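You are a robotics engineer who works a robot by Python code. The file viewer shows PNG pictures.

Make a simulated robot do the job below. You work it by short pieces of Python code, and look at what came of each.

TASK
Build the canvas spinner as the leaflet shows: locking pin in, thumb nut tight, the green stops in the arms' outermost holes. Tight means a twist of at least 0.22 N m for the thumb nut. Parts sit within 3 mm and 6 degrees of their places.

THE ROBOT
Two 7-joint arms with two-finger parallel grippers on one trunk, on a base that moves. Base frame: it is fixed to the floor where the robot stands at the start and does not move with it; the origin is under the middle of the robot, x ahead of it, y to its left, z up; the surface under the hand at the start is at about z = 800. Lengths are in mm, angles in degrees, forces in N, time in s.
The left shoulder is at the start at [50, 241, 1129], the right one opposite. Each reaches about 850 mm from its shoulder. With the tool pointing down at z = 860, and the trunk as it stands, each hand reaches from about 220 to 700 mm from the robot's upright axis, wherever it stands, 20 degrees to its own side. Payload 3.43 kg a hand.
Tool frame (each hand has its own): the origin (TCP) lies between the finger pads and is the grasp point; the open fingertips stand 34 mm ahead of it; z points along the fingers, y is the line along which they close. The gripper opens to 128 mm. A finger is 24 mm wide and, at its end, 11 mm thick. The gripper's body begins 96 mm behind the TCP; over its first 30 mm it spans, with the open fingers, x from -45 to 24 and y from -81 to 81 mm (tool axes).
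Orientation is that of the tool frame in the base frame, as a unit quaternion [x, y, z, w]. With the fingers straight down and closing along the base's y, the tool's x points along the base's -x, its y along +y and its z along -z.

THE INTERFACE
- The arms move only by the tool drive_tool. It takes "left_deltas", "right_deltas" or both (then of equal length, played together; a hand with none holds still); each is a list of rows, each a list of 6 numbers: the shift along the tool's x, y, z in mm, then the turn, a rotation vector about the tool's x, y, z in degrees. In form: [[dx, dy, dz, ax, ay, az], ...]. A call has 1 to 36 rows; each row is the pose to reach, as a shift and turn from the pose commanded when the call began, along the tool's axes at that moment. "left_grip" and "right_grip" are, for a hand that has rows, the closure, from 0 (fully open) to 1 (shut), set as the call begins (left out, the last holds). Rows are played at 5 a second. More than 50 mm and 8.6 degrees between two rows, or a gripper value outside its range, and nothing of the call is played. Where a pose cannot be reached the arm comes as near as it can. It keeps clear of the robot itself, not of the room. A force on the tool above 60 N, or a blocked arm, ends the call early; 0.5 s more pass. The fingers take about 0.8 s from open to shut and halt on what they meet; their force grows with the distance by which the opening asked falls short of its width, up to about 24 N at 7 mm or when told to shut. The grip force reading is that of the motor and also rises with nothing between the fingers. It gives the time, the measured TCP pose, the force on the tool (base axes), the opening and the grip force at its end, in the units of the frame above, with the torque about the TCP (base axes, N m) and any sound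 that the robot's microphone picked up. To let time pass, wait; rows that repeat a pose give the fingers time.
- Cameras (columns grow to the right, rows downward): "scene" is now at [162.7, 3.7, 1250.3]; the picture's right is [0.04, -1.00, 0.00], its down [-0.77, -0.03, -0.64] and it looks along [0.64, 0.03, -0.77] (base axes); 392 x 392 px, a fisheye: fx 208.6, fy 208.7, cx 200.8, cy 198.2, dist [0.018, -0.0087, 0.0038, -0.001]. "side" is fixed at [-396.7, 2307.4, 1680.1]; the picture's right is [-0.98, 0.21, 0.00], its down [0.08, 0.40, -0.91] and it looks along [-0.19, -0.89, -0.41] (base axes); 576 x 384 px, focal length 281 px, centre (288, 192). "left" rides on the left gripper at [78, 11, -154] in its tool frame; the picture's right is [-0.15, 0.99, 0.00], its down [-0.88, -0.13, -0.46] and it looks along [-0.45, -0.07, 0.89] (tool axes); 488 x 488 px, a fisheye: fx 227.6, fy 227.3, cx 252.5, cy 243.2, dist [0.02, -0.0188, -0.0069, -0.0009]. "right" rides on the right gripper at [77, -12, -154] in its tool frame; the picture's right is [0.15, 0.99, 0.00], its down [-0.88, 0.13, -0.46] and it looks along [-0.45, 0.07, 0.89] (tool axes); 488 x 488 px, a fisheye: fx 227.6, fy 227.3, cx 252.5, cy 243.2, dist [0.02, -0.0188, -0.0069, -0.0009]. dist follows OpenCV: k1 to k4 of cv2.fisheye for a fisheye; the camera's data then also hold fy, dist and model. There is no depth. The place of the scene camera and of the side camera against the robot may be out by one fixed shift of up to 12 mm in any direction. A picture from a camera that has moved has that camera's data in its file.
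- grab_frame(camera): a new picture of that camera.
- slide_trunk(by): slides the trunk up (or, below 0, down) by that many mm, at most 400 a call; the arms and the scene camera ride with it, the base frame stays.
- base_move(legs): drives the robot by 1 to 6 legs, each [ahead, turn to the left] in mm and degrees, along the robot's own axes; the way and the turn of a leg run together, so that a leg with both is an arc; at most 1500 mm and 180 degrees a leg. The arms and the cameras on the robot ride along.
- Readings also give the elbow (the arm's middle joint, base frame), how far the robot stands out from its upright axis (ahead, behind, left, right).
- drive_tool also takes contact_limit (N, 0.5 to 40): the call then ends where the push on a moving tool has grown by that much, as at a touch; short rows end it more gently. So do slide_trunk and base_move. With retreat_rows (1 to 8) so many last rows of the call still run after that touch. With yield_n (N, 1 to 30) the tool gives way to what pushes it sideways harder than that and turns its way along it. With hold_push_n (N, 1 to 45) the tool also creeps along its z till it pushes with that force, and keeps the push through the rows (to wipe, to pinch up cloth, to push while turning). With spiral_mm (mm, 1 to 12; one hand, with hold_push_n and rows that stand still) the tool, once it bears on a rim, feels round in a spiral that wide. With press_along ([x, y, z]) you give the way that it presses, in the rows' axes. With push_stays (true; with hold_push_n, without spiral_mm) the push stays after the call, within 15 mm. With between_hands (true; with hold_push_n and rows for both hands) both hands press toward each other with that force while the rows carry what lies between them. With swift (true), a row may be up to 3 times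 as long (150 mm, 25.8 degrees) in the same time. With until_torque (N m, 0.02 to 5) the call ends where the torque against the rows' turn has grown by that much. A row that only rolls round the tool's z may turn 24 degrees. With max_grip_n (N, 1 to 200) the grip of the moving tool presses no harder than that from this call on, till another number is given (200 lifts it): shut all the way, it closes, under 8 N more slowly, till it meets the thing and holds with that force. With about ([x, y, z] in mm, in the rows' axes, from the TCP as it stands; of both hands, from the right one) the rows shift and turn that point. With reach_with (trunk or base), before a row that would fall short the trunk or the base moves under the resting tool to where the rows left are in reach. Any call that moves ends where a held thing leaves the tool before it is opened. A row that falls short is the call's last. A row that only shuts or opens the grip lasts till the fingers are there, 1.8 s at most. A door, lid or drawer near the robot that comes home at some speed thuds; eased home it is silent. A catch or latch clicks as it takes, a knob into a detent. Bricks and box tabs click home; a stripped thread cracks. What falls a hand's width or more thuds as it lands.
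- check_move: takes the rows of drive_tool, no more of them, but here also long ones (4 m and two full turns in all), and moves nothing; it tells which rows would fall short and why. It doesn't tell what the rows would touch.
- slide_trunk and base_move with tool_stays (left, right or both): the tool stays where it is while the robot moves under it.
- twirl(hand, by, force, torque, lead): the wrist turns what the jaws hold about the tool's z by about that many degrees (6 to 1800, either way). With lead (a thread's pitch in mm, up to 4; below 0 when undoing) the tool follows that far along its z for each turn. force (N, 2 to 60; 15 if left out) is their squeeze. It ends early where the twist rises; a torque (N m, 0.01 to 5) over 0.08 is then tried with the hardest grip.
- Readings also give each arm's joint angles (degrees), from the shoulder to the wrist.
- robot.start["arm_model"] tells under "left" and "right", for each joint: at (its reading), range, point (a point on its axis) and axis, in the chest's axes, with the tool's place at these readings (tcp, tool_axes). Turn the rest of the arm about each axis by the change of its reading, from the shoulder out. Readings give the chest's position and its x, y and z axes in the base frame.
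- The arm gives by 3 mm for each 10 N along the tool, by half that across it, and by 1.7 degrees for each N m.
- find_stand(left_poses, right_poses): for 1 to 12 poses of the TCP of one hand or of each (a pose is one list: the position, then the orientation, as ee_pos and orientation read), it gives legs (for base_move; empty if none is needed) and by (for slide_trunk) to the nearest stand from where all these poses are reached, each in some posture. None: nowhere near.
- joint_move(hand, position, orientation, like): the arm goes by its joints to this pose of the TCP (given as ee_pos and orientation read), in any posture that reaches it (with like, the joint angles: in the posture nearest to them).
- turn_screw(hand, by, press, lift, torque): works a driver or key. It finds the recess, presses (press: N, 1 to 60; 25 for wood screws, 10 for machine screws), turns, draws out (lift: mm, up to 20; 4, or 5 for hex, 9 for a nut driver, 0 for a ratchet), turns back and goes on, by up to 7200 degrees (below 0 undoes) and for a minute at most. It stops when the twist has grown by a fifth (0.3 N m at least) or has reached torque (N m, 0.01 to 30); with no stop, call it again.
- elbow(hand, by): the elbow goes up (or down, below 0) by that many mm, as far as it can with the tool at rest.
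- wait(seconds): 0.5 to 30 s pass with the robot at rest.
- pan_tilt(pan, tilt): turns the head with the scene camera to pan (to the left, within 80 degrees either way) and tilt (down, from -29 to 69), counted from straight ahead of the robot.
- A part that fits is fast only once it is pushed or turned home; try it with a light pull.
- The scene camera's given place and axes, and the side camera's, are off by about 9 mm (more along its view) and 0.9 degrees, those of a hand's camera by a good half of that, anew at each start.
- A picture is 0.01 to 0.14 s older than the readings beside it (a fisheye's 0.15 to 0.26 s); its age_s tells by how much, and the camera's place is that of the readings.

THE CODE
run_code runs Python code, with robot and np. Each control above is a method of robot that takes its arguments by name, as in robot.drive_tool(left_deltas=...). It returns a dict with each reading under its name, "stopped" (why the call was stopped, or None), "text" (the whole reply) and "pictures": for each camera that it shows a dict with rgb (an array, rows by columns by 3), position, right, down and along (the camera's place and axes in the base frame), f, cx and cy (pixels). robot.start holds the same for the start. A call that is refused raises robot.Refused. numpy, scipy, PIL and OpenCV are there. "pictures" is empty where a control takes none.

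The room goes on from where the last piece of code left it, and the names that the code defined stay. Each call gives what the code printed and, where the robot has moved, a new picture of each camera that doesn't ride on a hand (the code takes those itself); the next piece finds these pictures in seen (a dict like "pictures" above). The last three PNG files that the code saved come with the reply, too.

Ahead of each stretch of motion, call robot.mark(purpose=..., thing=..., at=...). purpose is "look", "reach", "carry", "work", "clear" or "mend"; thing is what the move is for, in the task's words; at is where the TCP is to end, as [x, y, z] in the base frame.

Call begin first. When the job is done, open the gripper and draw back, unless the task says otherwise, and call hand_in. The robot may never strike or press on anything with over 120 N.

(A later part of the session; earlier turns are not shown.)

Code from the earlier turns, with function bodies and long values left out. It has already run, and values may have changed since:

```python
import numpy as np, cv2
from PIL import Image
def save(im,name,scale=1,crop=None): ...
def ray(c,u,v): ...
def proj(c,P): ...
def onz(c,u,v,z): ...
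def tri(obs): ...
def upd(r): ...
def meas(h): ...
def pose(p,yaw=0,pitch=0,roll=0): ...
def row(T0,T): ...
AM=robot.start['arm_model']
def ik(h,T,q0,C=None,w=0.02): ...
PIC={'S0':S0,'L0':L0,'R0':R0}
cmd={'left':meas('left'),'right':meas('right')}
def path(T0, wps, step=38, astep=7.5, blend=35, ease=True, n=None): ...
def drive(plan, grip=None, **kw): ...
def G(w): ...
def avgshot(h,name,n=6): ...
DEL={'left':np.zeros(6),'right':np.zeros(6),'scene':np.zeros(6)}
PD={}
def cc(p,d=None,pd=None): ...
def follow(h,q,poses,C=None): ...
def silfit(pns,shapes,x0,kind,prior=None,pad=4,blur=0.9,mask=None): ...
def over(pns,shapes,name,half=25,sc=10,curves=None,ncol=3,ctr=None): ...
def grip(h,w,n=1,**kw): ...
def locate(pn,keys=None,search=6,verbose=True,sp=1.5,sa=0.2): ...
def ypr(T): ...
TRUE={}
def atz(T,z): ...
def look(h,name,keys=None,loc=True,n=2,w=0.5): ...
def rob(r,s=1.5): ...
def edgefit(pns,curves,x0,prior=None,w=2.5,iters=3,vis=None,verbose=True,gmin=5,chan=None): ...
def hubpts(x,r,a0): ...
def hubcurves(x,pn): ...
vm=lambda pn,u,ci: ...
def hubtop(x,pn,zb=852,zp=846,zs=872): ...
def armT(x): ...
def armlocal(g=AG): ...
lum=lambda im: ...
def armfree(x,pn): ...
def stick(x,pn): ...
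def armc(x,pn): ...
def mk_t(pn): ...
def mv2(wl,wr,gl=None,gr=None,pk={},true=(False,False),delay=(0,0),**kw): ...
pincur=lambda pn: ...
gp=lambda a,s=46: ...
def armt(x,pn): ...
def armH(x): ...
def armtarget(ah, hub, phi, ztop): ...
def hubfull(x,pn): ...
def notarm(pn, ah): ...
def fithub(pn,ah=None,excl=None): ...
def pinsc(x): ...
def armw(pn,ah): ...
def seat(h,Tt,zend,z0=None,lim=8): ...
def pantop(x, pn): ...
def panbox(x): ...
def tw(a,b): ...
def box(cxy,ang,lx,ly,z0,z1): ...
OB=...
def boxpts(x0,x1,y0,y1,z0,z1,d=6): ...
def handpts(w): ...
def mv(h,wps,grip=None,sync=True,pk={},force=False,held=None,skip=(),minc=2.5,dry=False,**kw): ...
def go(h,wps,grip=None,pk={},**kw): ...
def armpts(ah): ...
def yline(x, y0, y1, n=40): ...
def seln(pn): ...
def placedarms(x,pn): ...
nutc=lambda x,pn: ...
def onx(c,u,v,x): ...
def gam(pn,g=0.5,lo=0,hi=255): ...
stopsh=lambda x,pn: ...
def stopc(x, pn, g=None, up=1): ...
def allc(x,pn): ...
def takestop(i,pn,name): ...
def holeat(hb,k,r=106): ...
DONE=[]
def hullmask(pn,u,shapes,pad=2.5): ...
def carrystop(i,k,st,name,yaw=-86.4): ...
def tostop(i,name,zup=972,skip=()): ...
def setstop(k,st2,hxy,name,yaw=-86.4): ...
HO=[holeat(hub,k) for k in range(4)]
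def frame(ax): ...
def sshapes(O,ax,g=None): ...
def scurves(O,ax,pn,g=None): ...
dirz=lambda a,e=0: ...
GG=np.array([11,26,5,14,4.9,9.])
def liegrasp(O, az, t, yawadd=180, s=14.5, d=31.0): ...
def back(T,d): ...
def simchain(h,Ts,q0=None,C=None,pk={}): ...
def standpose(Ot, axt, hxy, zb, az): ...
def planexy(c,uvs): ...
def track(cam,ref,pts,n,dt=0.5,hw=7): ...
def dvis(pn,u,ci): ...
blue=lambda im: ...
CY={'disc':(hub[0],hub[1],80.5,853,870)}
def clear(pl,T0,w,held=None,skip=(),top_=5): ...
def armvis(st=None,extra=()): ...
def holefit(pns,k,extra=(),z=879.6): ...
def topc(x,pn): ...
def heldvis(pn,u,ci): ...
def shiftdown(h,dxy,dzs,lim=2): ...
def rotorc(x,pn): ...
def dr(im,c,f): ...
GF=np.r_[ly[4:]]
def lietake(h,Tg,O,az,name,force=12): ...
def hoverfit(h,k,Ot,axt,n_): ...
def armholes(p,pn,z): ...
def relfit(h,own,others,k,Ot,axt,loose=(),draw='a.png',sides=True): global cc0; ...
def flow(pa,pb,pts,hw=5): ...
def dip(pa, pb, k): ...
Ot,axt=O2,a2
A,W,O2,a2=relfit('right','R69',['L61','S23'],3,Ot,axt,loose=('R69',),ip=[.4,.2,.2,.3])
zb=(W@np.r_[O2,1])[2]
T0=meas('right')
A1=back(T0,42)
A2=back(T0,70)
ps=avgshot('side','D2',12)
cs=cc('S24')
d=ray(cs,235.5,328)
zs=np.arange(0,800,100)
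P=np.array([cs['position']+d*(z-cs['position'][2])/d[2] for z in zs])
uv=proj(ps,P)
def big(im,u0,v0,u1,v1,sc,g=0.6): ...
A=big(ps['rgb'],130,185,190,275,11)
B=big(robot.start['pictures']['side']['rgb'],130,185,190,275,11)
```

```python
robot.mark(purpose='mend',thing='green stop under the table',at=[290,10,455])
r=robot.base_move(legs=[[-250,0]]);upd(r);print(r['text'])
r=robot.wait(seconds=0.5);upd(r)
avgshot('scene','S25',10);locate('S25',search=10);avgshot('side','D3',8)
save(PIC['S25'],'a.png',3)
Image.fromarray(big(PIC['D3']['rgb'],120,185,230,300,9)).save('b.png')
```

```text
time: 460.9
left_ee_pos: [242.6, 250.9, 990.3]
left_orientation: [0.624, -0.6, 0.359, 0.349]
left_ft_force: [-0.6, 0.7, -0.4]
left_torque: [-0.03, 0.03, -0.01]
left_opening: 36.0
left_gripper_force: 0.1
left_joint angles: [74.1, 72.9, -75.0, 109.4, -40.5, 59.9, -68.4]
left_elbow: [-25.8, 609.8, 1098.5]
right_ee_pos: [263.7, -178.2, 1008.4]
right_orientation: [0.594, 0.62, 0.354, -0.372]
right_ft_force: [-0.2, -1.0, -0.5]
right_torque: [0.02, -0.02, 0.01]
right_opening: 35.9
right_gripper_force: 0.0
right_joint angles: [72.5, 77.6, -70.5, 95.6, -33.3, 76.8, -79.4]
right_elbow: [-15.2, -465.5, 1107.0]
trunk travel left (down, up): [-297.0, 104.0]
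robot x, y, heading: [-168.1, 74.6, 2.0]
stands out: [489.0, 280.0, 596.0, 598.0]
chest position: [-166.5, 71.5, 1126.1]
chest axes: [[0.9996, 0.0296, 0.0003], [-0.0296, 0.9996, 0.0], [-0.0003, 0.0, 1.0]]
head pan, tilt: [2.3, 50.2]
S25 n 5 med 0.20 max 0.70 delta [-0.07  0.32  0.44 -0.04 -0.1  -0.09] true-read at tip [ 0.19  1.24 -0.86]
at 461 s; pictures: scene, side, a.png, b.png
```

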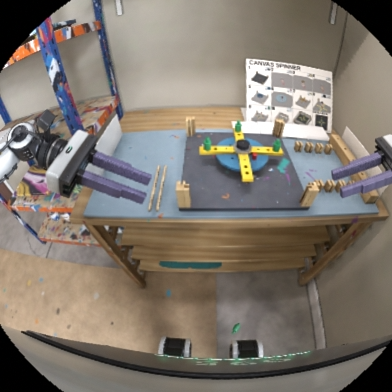

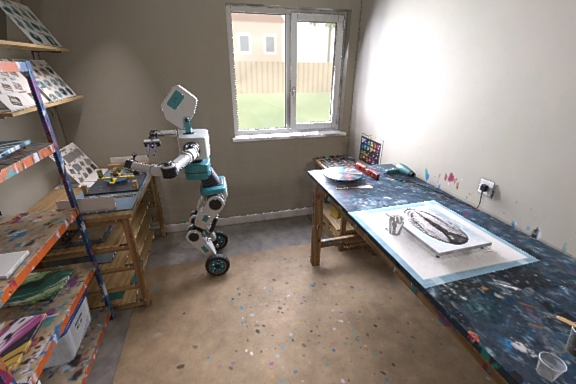

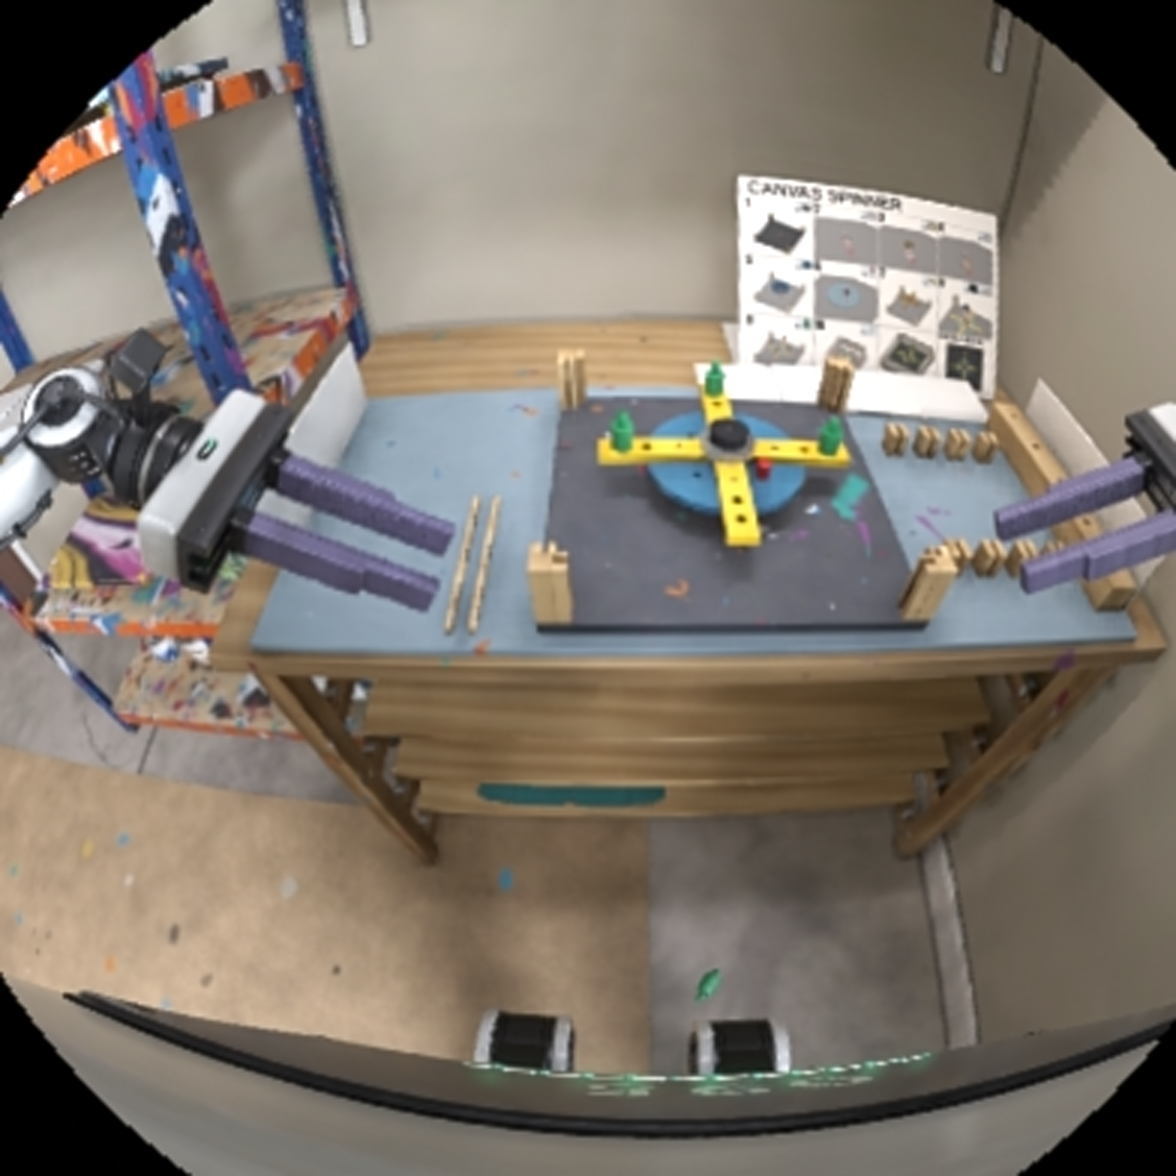

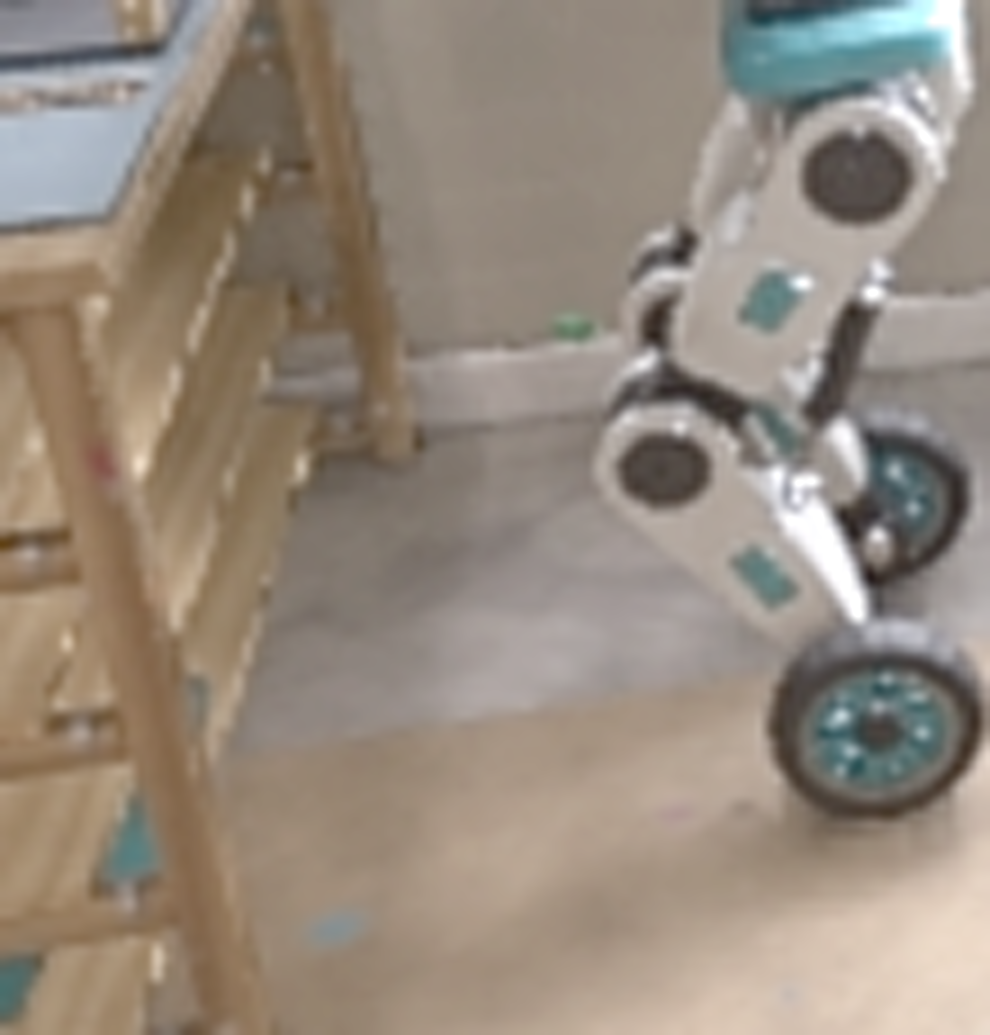

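```python
cs=cc('S25');PD['D3']=np.zeros(6)
Pq,res=tri([(cs,236,328),(PIC['D3'],120+573/9-.5,185+326/9-.5)]);print(Pq,res)
for az in (-33,147):
    x0=np.r_[Pq[:2]-13*dirz(az)[:2],az,Pq[2]]
    x=silfit(['S25'],lambda x,p:sshapes([x[0],x[1],x[3]],dirz(x[2]),GG),x0,'green',prior=np.r_[20,20,20,3],pad=4,blur=0.8);print(x)
    over([gam('S25',.7,0,200)],lambda p:sshapes([x[0],x[1],x[3]],dirz(x[2]),GG),'a%d.png'%(az>0),half=12,sc=30)
lD=x.copy()
def chkpose(h,Ts):
    T0=meas(h);return robot.check_move(**{h+'_deltas':[[float(v) for v in row(T0,T)] for T in Ts]})['text']
O=np.r_[lD[:2],lD[3]]
for t in(-30,-15,0,15):
  for ya in(180,0):
    Tg=liegrasp(O,lD[2],t,yawadd=ya,s=13,d=29)
    M=pose([200,-250,800],ypr(Tg)[0])
    print('t',t,'yaw',ypr(Tg).round(),chkpose('right',[M,back(Tg,100),back(Tg,40),back(Tg,15),Tg]).replace('\n',' | '))
```

```text
[ 63.68 -15.3  430.68] [0.11 0.11]
[ 52.53  -7.6  -30.21 428.09]
[ 75.88 -21.17 149.96 426.86]
t -30 yaw [-30. -30.  -0.] every row is in reach
t -30 yaw [150.  30.   0.] every row is in reach
t -15 yaw [-30. -15.   0.] every row is in reach
t -15 yaw [150.  15.   0.] every row is in reach
t 0 yaw [-30.  -0.   0.] right hand would fall short: row 5 (row 5: the arm would meet the robot's body; short by 6.0 mm and 0.0 degrees; the last pose is in reach with the trunk moved by -50.0 mm; with reach_with the robot looks for a place from which the rows are in reach)
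t 0 yaw [150.  -0.   0.] every row is in reach
t 15 yaw [-30.  15.   0.] right hand would fall short: row 2, 3, 4, 5 (row 2: the arm would meet the robot's body; short by 79.0 mm and 3.0 degrees; no clear posture reaches the last pose from here; it does with the base -100.0 mm ahead and 0.0 to the left; it does with the tool turned by [-7.0, 29.0, -5.0] degrees about the base axes; with reach_with the robot looks for a place from which the rows are in reach)
t 15 yaw [150. -15.   0.] right hand would fall short: row 2, 3, 4, 5 (row 2: the arm would meet the robot's body; short by 9.0 mm and 0.0 degrees; no clear posture reaches the last pose from here; it does with the base -100.0 mm ahead and 0.0 to the left; it does with the tool turned by [-13.0, 7.0, -4.0] degrees about the base axes; with reach_with the robot looks for a place from which the rows are in reach)
at 461 s; pictures: scene, side, a0.png, a1.png
```

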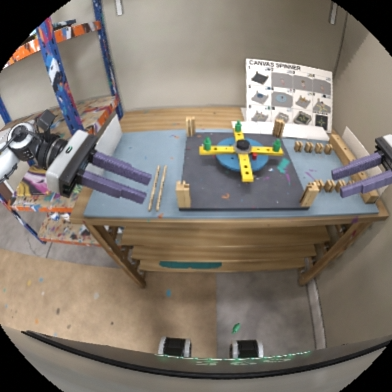

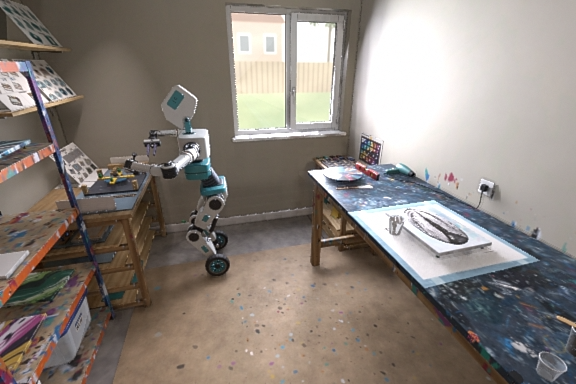

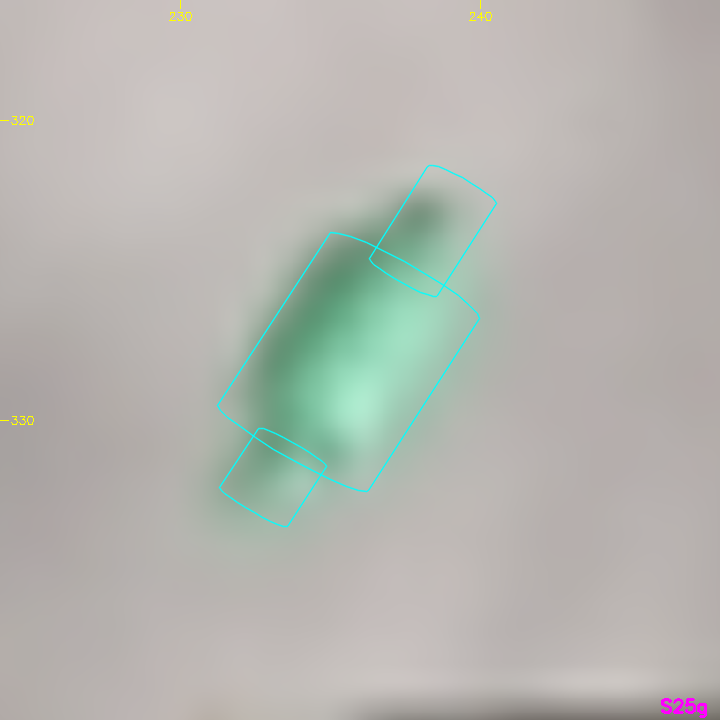

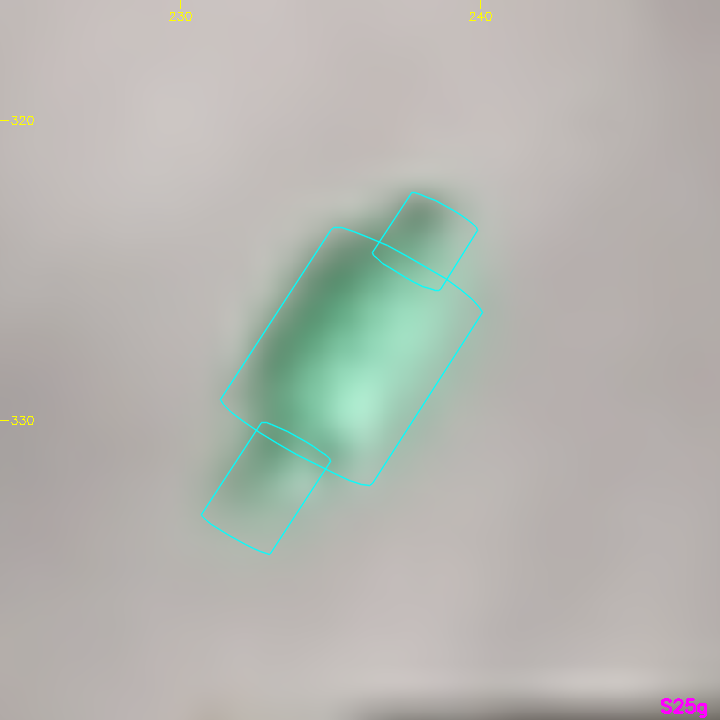

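```python
O=np.r_[lD[:2],429.5]
for t,ya in[(-3,180),(-5,180),(-8,180),(5,0),(9,0)]:
    Tg=liegrasp(O,lD[2],t,yawadd=ya,s=16,d=27)
    M=pose([170,-200,800],ypr(Tg)[0])
    print('t',t,'yaw',ypr(Tg).round(),chkpose('right',[M,back(Tg,100),back(Tg,40),back(Tg,15),Tg]).replace('\n',' | ')[:230])
T0=meas('right')
Tg=liegrasp(O,lD[2],-5,yawadd=180,s=16,d=27)
Ti=np.linalg.inv(Tg);Ot=(Ti@np.r_[O,1])[:3];axt=Ti[:3,:3]@dirz(lD[2])
M1=pose([170,-170,900],-55,-25);M2=pose([110,-70,640],-30,-10)
for az in(15,30):
    Tp=standpose(Ot,axt,HO[2],897,az);print(ypr(Tp),Tp[:3,3])
    U1=pose([130,-90,640],-50,-12);U2=pose([200,-110,880],-110,-50)
    q=simchain('right',[T0,M1,M2,Tg,back(Tg,60),U1,U2,atz(Tp,940),Tp,atz(Tp,Tp[2,3]-16)])
    clear([atz(Tp,Tp[2,3]-16)],Tp,22)
```

```text
t -3 yaw [-30.  -3.  -0.] every row is in reach
t -5 yaw [-30.  -5.  -0.] every row is in reach
t -8 yaw [-30.  -8.   0.] every row is in reach
t 5 yaw [150.  -5.   0.] every row is in reach
t 9 yaw [150.  -9.   0.] right hand would fall short: row 3, 4, 5 (row 3: the arm would meet the robot's body; short by 20.0 mm and 0.0 degrees; no clear posture reaches the last pose from here; it does with the base -100.0 mm ahead and 0.0 to the left; i
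[  15.  -85. -180.] [371.22   5.28 910.65]
  -> [ 170. -170.  900.] q [ 76.  73. -76. 118. -69.  87. -79.] elbow [   6. -455. 1104.] err 0.0 margin 26
  -> [110. -70. 640.] q [  53.   44.  -99.  113. -120.   68.  -73.] elbow [  83. -364.  981.] err 0.0 margin 21
  -> [ 64. -14. 456.] q [  34.   21. -106.   79. -140.   52.  -67.] elbow [  55. -258.  879.] err 0.3 margin 24
  -> [ 69. -17. 516.] q [  39.   27. -105.   94. -139.   61.  -64.] elbow [  69. -287.  902.] err 0.2 margin 24
  -> [130. -90. 640.] q [  50.   50.  -94.  112. -118.   64.  -62.] elbow [  61. -387.  986.] err 0.3 margin 27
  -> [ 200. -110.  880.] q [ 52.  88. -73. 131. -70.  32. -46.] elbow [ -74. -476. 1113.] err 0.1 margin 13
  -> [371.   5. 940.] q [ -10.  -16.  -11.  119. -162.   19.  -34.] elbow [-142.  -79.  830.] err 0.1 margin 2
  -> [371.   5. 911.] q [ -10.  -13.  -12.  114. -159.   13.  -34.] elbow [-147.  -97.  826.] err 0.0 margin 5
  -> [371.   5. 895.] q [ -11.  -11.  -12.  112. -158.   10.  -34.] elbow [-148. -107.  824.] err 0.0 margin 6
 clearance: armNear 3@0.50, disc 20@0.50, plate 31@0.50, lockpin 54@0.50, clamp 65@0.50
[  30.  -85. -180.] [373.91  -1.21 910.65]
  -> [ 170. -170.  900.] q [ 76.  73. -76. 118. -69.  87. -79.] elbow [   6. -455. 1104.] err 0.0 margin 26
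  -> [110. -70. 640.] q [  53.   44.  -99.  113. -120.   68.  -73.] elbow [  83. -364.  981.] err 0.0 margin 21
  -> [ 64. -14. 456.] q [  34.   21. -106.   79. -140.   52.  -67.] elbow [  55. -258.  879.] err 0.3 margin 24
  -> [ 69. -17. 516.] q [  39.   27. -105.   94. -139.   61.  -64.] elbow [  69. -287.  902.] err 0.2 margin 24
  -> [130. -90. 640.] q [  50.   50.  -94.  112. -118.   64.  -62.] elbow [  61. -387.  986.] err 0.3 margin 27
  -> [ 200. -110.  880.] q [ 52.  88. -73. 131. -70.  32. -46.] elbow [ -74. -476. 1113.] err 0.1 margin 13
  -> [374.  -1. 940.] q [   1.   18.  -21.  117. -162.   16.    1.] elbow [ -81. -257.  830.] err 0.2 margin 2
  -> [374.  -1. 911.] q [   0.   19.  -22.  113. -162.   10.   -0.] elbow [ -88. -261.  830.] err 0.0 margin 2
  -> [374.  -1. 895.] q [  -0.   19.  -23.  111. -162.    7.   -0.] elbow [ -90. -262.  831.] err 0.0 margin 2
 clearance: armNear 3@0.50, plate 14@0.50, disc 17@0.50, post-1-1 33@0.00, lockpin 50@0.50
at 461 s; pictures: scene, side
```

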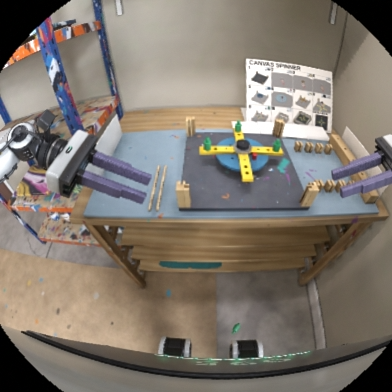

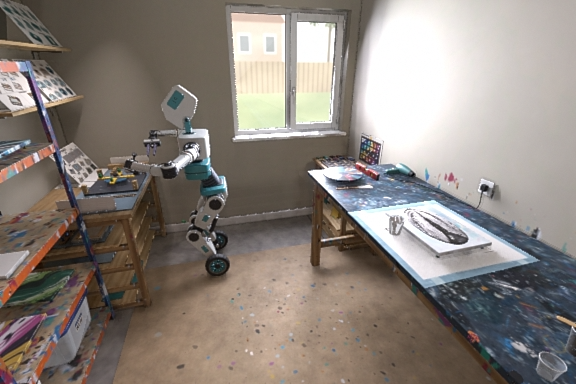

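```python
Tg=liegrasp(O,lD[2],-3,yawadd=180,s=16,d=27)
Ti=np.linalg.inv(Tg);Ot=(Ti@np.r_[O,1])[:3];axt=Ti[:3,:3]@dirz(lD[2])
qg=simchain('right',[T0,M1,M2,Tg,back(Tg,60)])
for az in(5,-10,-20):
    Tp=standpose(Ot,axt,HO[2],897,az);print(az,ypr(Tp),Tp[:3,3])
    U1=pose([140,-50,660],-80,-20);U2=pose([230,0,880],az-180+25,-60)
    q=simchain('right',[back(Tg,60),U1,U2,atz(Tp,935),Tp,atz(Tp,Tp[2,3]-16)],q0=qg)
    clear([atz(Tp,Tp[2,3]-16)],Tp,22)
```

```text
-> [ 170. -170.  900.] q [ 76.  73. -76. 118. -69.  87. -79.] elbow [   6. -455. 1104.] err 0.0 margin 26
  -> [110. -70. 640.] q [  53.   44.  -99.  113. -120.   68.  -73.] elbow [  83. -364.  981.] err 0.0 margin 21
  -> [ 63. -14. 456.] q [  34.   21. -106.   80. -143.   54.  -64.] elbow [  54. -256.  877.] err 0.0 margin 21
  -> [ 66. -15. 516.] q [  38.   27. -105.   95. -143.   62.  -61.] elbow [  68. -284.  899.] err 0.2 margin 21
5 [   5.  -87. -180.] [370.34   9.89 911.59]
  -> [140. -50. 660.] q [  42.   51.  -84.  115. -119.   58.  -35.] elbow [  39. -393.  972.] err 0.1 margin 23
  -> [230.   0. 880.] q [ -20.  -18.   -4.  140. -160.   70.  -39.] elbow [-196.  -72.  843.] err 33.6 margin 4
  -> [370.  10. 935.] q [ -12.  -18.  -11.  115. -160.   10.  -40.] elbow [-156.  -69.  835.] err 38.3 margin 4
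  -> [370.  10. 912.] q [ -13.  -18.  -11.  112. -160.    6.  -40.] elbow [-159.  -69.  836.] err 30.6 margin 4
  -> [370.  10. 896.] q [ -13.  -18.  -11.  110. -160.    4.  -40.] elbow [-161.  -69.  836.] err 25.5 margin 4
 clearance: armNear 4@0.50, disc 22@0.50, plate 48@0.50, lockpin 57@0.50, clamp 68@0.50
-10 [ -10.  -87. -180.] [370.65  16.92 911.59]
  -> [140. -50. 660.] q [  42.   51.  -84.  115. -119.   58.  -35.] elbow [  39. -393.  972.] err 0.1 margin 23
  -> [230.   0. 880.] q [ -33.  -19.   -7.  142. -161.   51.  -37.] elbow [-256.  -70.  870.] err 65.3 margin 2
  -> [371.  17. 935.] q [ -14.  -19.  -12.  107. -161.   -8.  -42.] elbow [-163.  -66.  838.] err 90.6 margin 2
  -> [371.  17. 912.] q [ -14.  -19.  -12.  104. -161.  -11.  -42.] elbow [-163.  -66.  838.] err 83.4 margin 3
  -> [371.  17. 896.] q [ -14.  -19.  -12.  102. -161.  -13.  -42.] elbow [-163.  -66.  838.] err 78.6 margin 3
 clearance: armNear 4@0.50, disc 20@0.50, plate 32@0.50, post-1+1 61@0.00, lockpin 62@0.50
-20 [ -20.  -87. -180.] [371.87  21.46 911.59]
  -> [140. -50. 660.] q [  42.   51.  -84.  115. -119.   58.  -35.] elbow [  39. -393.  972.] err 0.1 margin 23
  -> [230.   0. 880.] q [ -39.  -15.   -8.  141. -160.   39.  -33.] elbow [-286.  -92.  882.] err 100.3 margin 3
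  -> [372.  21. 935.] q [   1.  -20.  -34.   99.  -95.  -53. -113.] elbow [-93. -53. 838.] err 133.8 margin 3
  -> [372.  21. 912.] q [   1.  -18.  -34.   96.  -97.  -54. -108.] elbow [-93. -62. 835.] err 0.0 margin 5
  -> [372.  21. 896.] q [   1.  -17.  -34.   94.  -98.  -54. -104.] elbow [-93. -67. 833.] err 0.0 margin 6
 clearance: armNear 4@0.50, disc 18@0.50, plate 20@0.50, post-1+1 39@0.00, clamp 61@0.50
at 461 s; pictures: none, as the robot has not moved
```

```python
rg=np.array(AM['right']['range'])
def postures(h,T,C=None,n=40,seed=0):
    rs=np.random.RandomState(seed);out=[];rg=np.array(AM[h]['range'])
    for i in range(n):
        q0=np.array([rs.uniform(0,90),rs.uniform(20,90),rs.uniform(-100,-20),100,rs.uniform(-150,150),rs.uniform(-70,70),rs.uniform(-150,150)])
        q,e=ik(h,T,q0,C,w=0.003)
        if e<1:
            el=follow(h,q,[T],C)[0][1];out.append((np.min(np.minimum(q-rg[:,0],rg[:,1]-q)),q,el))
    return sorted(out,key=lambda a:-a[0])
for az in(0,20):
    Tp=standpose(Ot,axt,HO[2],890,az)
    for m,q,el in postures('right',Tp,n=24)[:6]: print(az,round(m),q.round(),el.round())
for az in(0,15,28):
    Tp=standpose(Ot,axt,HO[2],897,az)
    for U1,U2 in[(pose([130,-90,640],-50,-12),pose([200,-110,880],-110,-50)),(pose([150,-60,640],-50,-25),pose([230,0,880],-115,-85))]:
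        print(az,chkpose('right',[M1,M2,Tg,back(Tg,60),U1,U2,atz(Tp,940),atz(Tp,895)]).replace('\n',' | ')[:330])
```

```text
0 34 [ 32.  25. -73. 110. -54. -76. -94.] [  51. -276.  883.]
0 34 [ 30.  24. -71. 110. -55. -74. -95.] [  43. -274.  877.]
0 34 [ 30.  24. -72. 110. -55. -75. -95.] [  46. -275.  879.]
0 34 [ 27.  23. -68. 110. -57. -72. -97.] [  32. -269.  869.]
0 34 [ 25.  22. -65. 110. -58. -70. -98.] [  24. -266.  863.]
0 34 [  18.   19.  -57.  110.  -61.  -63. -103.] [  -6. -249.  845.]
20 29 [  4.  23. -35. 115. 135.  26.  63.] [ -69. -276.  837.]
20 29 [  4.  23. -36. 115. 135.  26.  64.] [ -68. -277.  838.]
20 29 [ 27.  39. -65. 115. 127.  46.  93.] [  17. -347.  906.]
20 29 [ 51.  43. -93. 115. -50. -61. -73.] [  82. -359.  974.]
20 29 [ 44.  43. -85. 115. -52. -57. -77.] [  66. -359.  955.]
20 29 [ 41.  42. -81. 115. -52. -55. -79.] [  56. -358.  944.]
0 right hand would fall short: row 7, 8 (row 7: the arm would meet the robot's body; short by 74.0 mm and 27.0 degrees; another posture of the arm reaches the last pose; with reach_with the robot looks for a place from which the rows are in reach)
0 every row is in reach
15 right hand would fall short: row 7, 8 (row 7: the arm would meet the robot's body; short by 30.0 mm and 10.0 degrees; another posture of the arm reaches the last pose; with reach_with the robot looks for a place from which the rows are in reach)
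15 every row is in reach
28 every row is in reach
28 every row is in reach
at 461 s; pictures: scene, side
```

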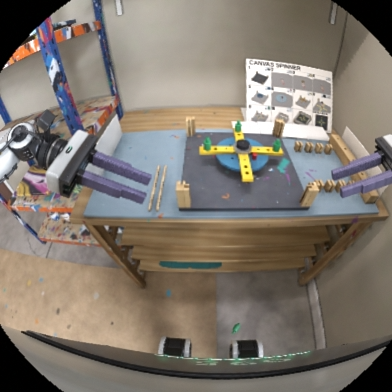

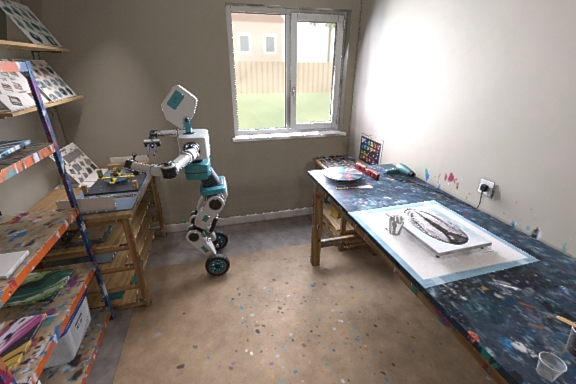

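```python
OB['table']=box(tw(-207+400,0),3.6,800,1100,0,809.6)
Hv=back(Tg,55)
robot.mark(purpose='mend',thing='green stop lodged on the base',at=[float(v) for v in Tg[:3,3]])
r=go('right',[M1,M2,Hv],grip=46,pk=dict(blend=60,step=36),minc=15)
if r:
    look('right','R71',n=6,loc=False);avgshot('scene','S26',6);locate('S26',search=10)
    x=silfit(['R71'],lambda x,p:sshapes([x[0],x[1],x[3]],dirz(x[2]),GF),np.r_[lD[:3],429.5],'green',prior=np.r_[10,10,20,5],pad=8);print(x)
    over(['R71'],lambda p:sshapes([x[0],x[1],x[3]],dirz(x[2]),GG),'a.png',half=45,sc=9)
    save(PIC['R71'],'b.png',2)
```

```text
pred right end q [  38.   26. -106.   94. -142.   61.  -61.] elbow [  68. -282.  898.] min margin 21 max err 0.3 min wall gap 112 rows 20
 clearance: table 74@0.52, post-1-1 78@0.35, plate 95@0.47, wall 110@0.00, forkN0 168@0.34
t=465.9 stopped=None
 right pos [65.4, -12.3, 510.8] F [0.3, -0.1, -0.2] Tq [0.0, 0.01, 0.02] open 46.1 gf 0.0 q [38.0, 26.0, -104.8, 94.1, -142.8, 62.2, -60.9] elbow [65.6, -284.1, 893.7]
 right joints allow a turn about the tool's z of: [260.0, -140.0]
 wait: F [-0.1, -0.4, 0.0] Tq [0.01, -0.01, 0.04] open 46.1 gf 0.1 []
 true [ 65.39 -13.37 510.89] ypr [-30.1   -3.03   0.29] read [ 65.1 -12.7 510.7]
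S26 n 7 med 0.13 max 0.80 delta [-0.32  0.22  0.19 -0.06 -0.1   0.02] true-read at tip [-0.39  1.29 -1.09]
[ 84.79 -25.96 151.14 376.78]
at 466 s; pictures: scene, side, a.png, b.png
```

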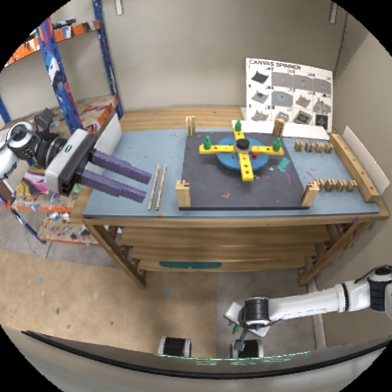

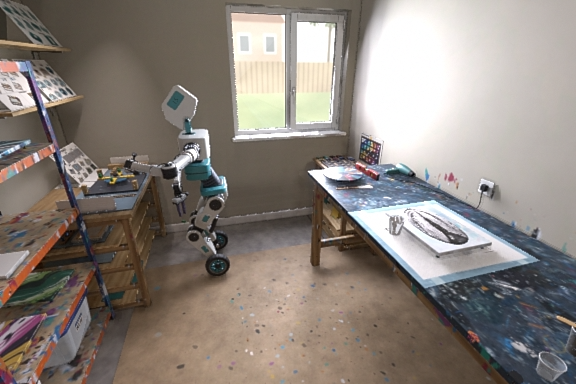

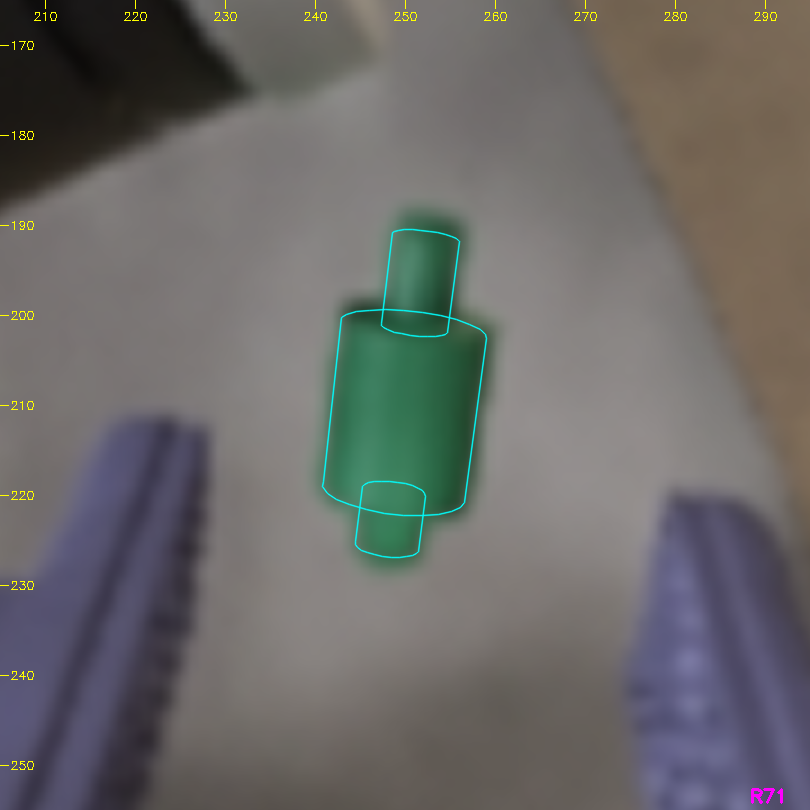

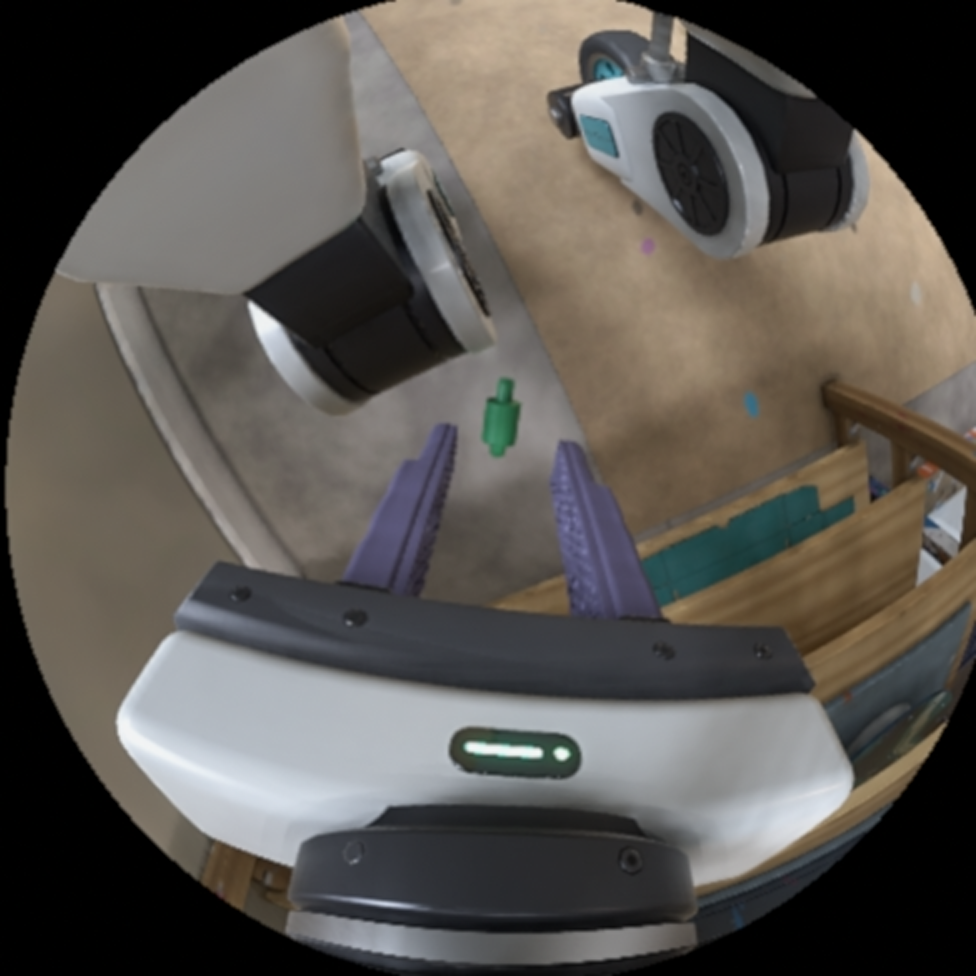

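```python
GE=np.array([11,25.8,5,13.9,4.9,9.0])
for z0 in(400,):
    c=cc('R71');P0=onz(c,249,220,z0)
    x=edgefit(['R71'],lambda x,p:scurves([x[0],x[1],x[3]],dirz(x[2],x[4]),p,GE),np.r_[P0[:2],151,z0,0],prior=np.r_[10,10,10,30,3],w=3,iters=5,gmin=3)
    ctr=np.r_[x[:2],x[3]]+13*dirz(x[2]);u=proj(c,ctr)
    print(ctr,tri([(c,*u),(cc('S25'),*proj(cc('S25'),np.r_[lD[:2],lD[3]]+13*dirz(lD[2])))]))
    xs_=silfit(['R71'],lambda x,p:sshapes([x[0],x[1],x[3]],dirz(x[2]),GE),x[:4],'dark',prior=np.r_[10,10,20,50],pad=4);print(xs_)
over(['R71'],None,'a.png',half=28,sc=14,curves=lambda p:scurves([x[0],x[1],x[3]],dirz(x[2],x[4]),p,GE))
```

```text
fit [ 78.72 -22.92 151.05 399.4   -1.09] n 75 med res 0.15 px
[ 67.35 -16.63 399.4 ] (array([ 66.72, -17.1 , 402.31]), array([0.8, 0.8]))
[ 77.53 -22.12 150.7  403.78]
at 466 s; pictures: a.png
```

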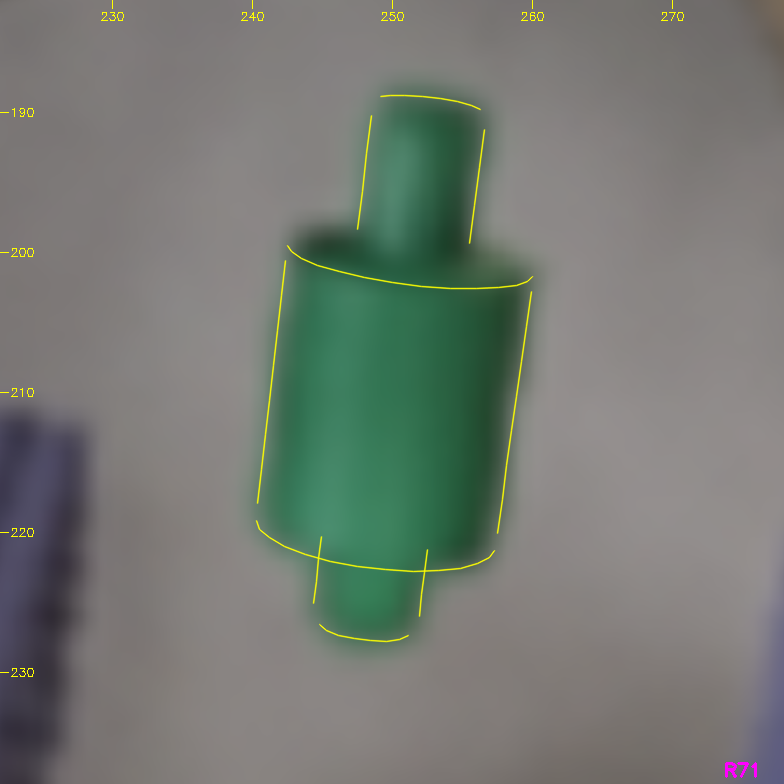

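```python
O=np.array([78.3,-22.7,401.]);azD=151.0
for t in(-7,-5,-3,-1):
    Tg=liegrasp(O,azD,t,s=16,d=27);print(t,chkpose('right',[back(Tg,25),back(Tg,-3)])[:150])
Tg=liegrasp(O,azD,-5,s=16,d=27)
cmd['right']=TRUE['right'].copy()
r=drive({'right':path(cmd['right'],[back(Tg,27)],step=14)},contact_limit=4)
look('right','R72',n=6,loc=False)
x2=edgefit(['R72'],lambda x,p:scurves([x[0],x[1],x[3]],dirz(x[2],x[4]),p,GE),np.r_[O[:2],151,401,0],prior=np.r_[10,10,10,30,3],w=3,iters=5,gmin=3,vis=lambda pn,u,ci:np.ones(len(u),bool))
c1=np.r_[x[:2],x[3]]+13*dirz(x[2]);c2=np.r_[x2[:2],x2[3]]+13*dirz(x2[2])
print(tri([(cc('R71'),*proj(cc('R71'),c1)),(cc('R72'),*proj(cc('R72'),c2))]))
over(['R72'],None,'a.png',half=45,sc=9,curves=lambda p:scurves([x2[0],x2[1],x2[3]],dirz(x2[2],x2[4]),p,GE))
```

```text
-7 right hand would fall short: row 2 (row 2: the arm would meet the robot's body; short by 11.0 mm and 0.0 degrees; no clear posture reaches the last po
-5 right hand would fall short: row 2 (row 2: the arm would meet the robot's body; short by 10.0 mm and 0.0 degrees; no clear posture reaches the last po
-3 right hand would fall short: row 2 (row 2: the arm would meet the robot's body; short by 15.0 mm and 0.0 degrees; no clear posture reaches the last po
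-1 right hand would fall short: row 2 (row 2: the arm would meet the robot's body; short by 31.0 mm and 0.0 degrees; no clear posture reaches the last po
t=469.5 stopped=None
 right pos [68.2, -19.0, 455.8] F [0.3, -0.1, 0.5] Tq [-0.02, 0.02, -0.01] open 46.1 gf 0.0 q [35.0, 21.7, -105.6, 79.2, -139.0, 53.0, -68.6] elbow [58.8, -261.4, 875.4]
 right joints allow a turn about the tool's z of: [270.0, -130.0]
 wait: F [0.3, -0.3, 0.1] Tq [-0.01, -0.02, 0.01] open 46.1 gf 0.0 []
 true [ 69.08 -18.   456.8 ] ypr [-29.06  -4.71  -0.3 ] read [ 68.4 -18.7 455.9]
fit [ 78.21 -22.63 150.94 399.89  -1.28] n 75 med res 0.14 px
(array([ 70.64, -17.96, 386.35]), array([0.17, 0.17]))
at 470 s; pictures: scene, side, a.png
```

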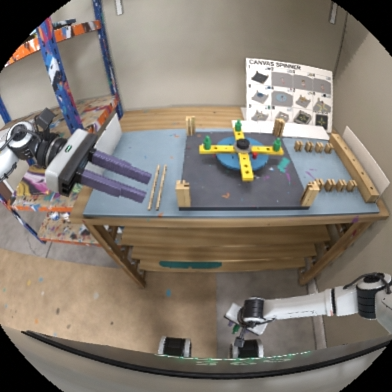

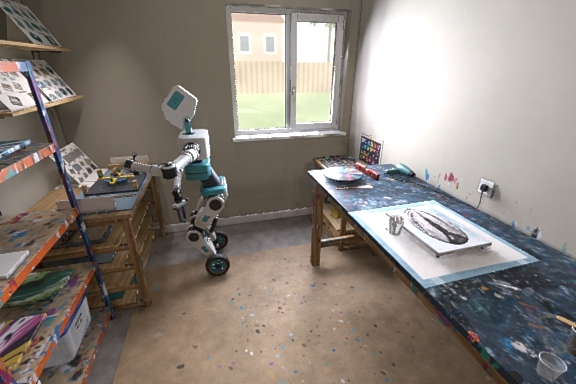

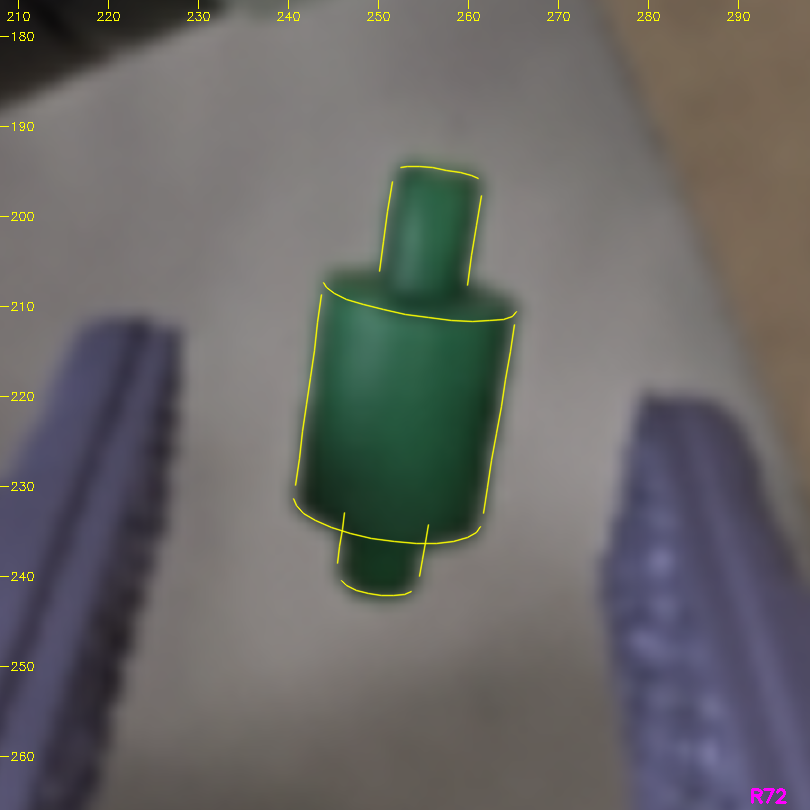

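```python
O=np.array([78.1,-22.6,400.5])
import re
def short(h,Ts):
    t=chkpose(h,Ts)
    if 'every row' in t: return 0
    m=re.search(r'short by ([\d.]+) mm',t);return float(m.group(1)) if m else t
for t in(-5,-10,-20,-30,-45):
    o=[]
    for d in(40,36,33,30,27):
        Tg=liegrasp(O,azD,t,s=15,d=d);low=(handpts(46)@Tg[:3,:3].T+Tg[:3,3])[:,2].min()
        o.append((d,round(low,1),short('right',[back(Tg,20),Tg])))
    print(t,o)
print(chkpose('right',[liegrasp(O,azD,-5,s=15,d=27)]))
for dx in(30,60,90,120):
    Tg=liegrasp(O+dx*dirz(-25),azD,-5,s=15,d=27);print(dx,short('right',[back(Tg,30),Tg]))
```

```text
-5 [(40, np.float64(403.4), 0), (36, np.float64(399.5), 0), (33, np.float64(396.5), 0), (30, np.float64(393.5), 5.0), (27, np.float64(390.5), 8.0)]
-10 [(40, np.float64(402.4), 0), (36, np.float64(398.4), 0), (33, np.float64(395.5), 0), (30, np.float64(392.5), 6.0), (27, np.float64(389.6), 9.0)]
-20 [(40, np.float64(400.2), 0), (36, np.float64(396.4), 0), (33, np.float64(393.6), 6.0), (30, np.float64(390.8), 9.0), (27, np.float64(387.9), 12.0)]
-30 [(40, np.float64(398.0), 0), (36, np.float64(394.5), 5.0), (33, np.float64(391.9), 9.0), (30, np.float64(389.3), 11.0), (27, np.float64(386.7), 14.0)]
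-45 [(40, np.float64(394.8), 5.0), (36, np.float64(392.0), 5.0), (33, np.float64(389.9), 6.0), (30, np.float64(387.8), 6.0), (27, np.float64(385.7), 6.0)]
right hand would fall short: row 1 (row 1: the arm would meet the robot's body; short by 7.0 mm and 0.0 degrees; no clear posture reaches the last pose from here; it does with the base -100.0 mm ahead and 0.0 to the left and the trunk moved by -150.0; with reach_with the robot looks for a place from which the rows are in reach)
30 8.0
60 0
90 0
120 0
at 470 s; pictures: scene, side
```

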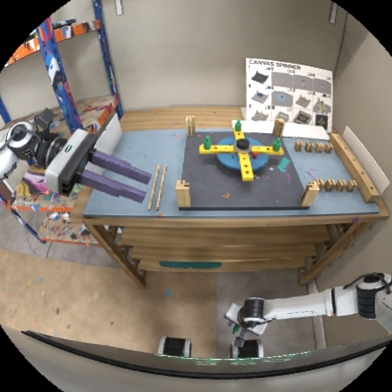

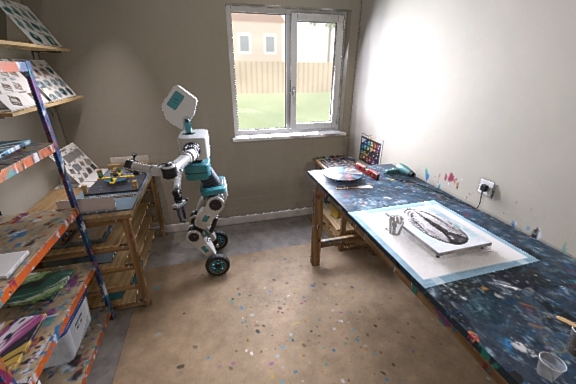

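```python
O=np.array([78.1,-22.6,400.3])
for t in(-2,-3,-4):
    Tg=liegrasp(O,azD,t,s=15,d=33);print(t,(handpts(46)@Tg[:3,:3].T+Tg[:3,3])[:,2].min(),short('right',[back(Tg,20),Tg]))
Tg=liegrasp(O,azD,-3.5,s=14.5,d=33.3)
cmd['right']=TRUE['right'].copy()
r=drive({'right':[back(Tg,15),back(Tg,9),back(Tg,4),back(Tg,1),Tg]},{'right':G(36)},contact_limit=4)
look('right','R73',n=6,loc=False)
x3=edgefit(['R73'],lambda x,p:scurves([x[0],x[1],x[3]],dirz(x[2],x[4]),p,GE),np.r_[O[:2],151,400,0],prior=np.r_[10,10,10,30,3],w=3,iters=5,gmin=3)
Ti=np.linalg.inv(TRUE['right']);print('body centre in tool',(Ti@np.r_[np.r_[x3[:2],x3[3]]+13*dirz(x3[2]),1])[:3])
over(['R73'],None,'a.png',half=45,sc=9,curves=lambda p:scurves([x3[0],x3[1],x3[3]],dirz(x3[2],x3[4]),p,GE))
```

```text
-2 396.8830335585127 10.0
-3 396.676079920821 0
-4 396.470230164291 0
t=471.5 stopped=None
 right pos [68.5, -16.4, 434.3] F [0.2, -0.3, -0.5] Tq [-0.02, -0.03, -0.02] open 35.8 gf 0.0 q [33.0, 19.3, -105.9, 73.7, -140.6, 49.8, -68.8] elbow [51.3, -246.5, 869.6]
 right joints allow a turn about the tool's z of: [10.0, 0.0]
 wait: F [-0.2, 0.4, -0.2] Tq [0.02, -0.04, -0.01] open 35.8 gf 0.1 []
 true [ 67.74 -17.14 434.42] ypr [-29.05  -3.84   0.26] read [ 68.5 -16.3 434.4]
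fit [ 78.68 -23.43 150.91 399.33  -0.87] n 73 med res 0.15 px
body centre in tool [-1.96 -0.33 35.03]
at 472 s; pictures: scene, side, a.png
```

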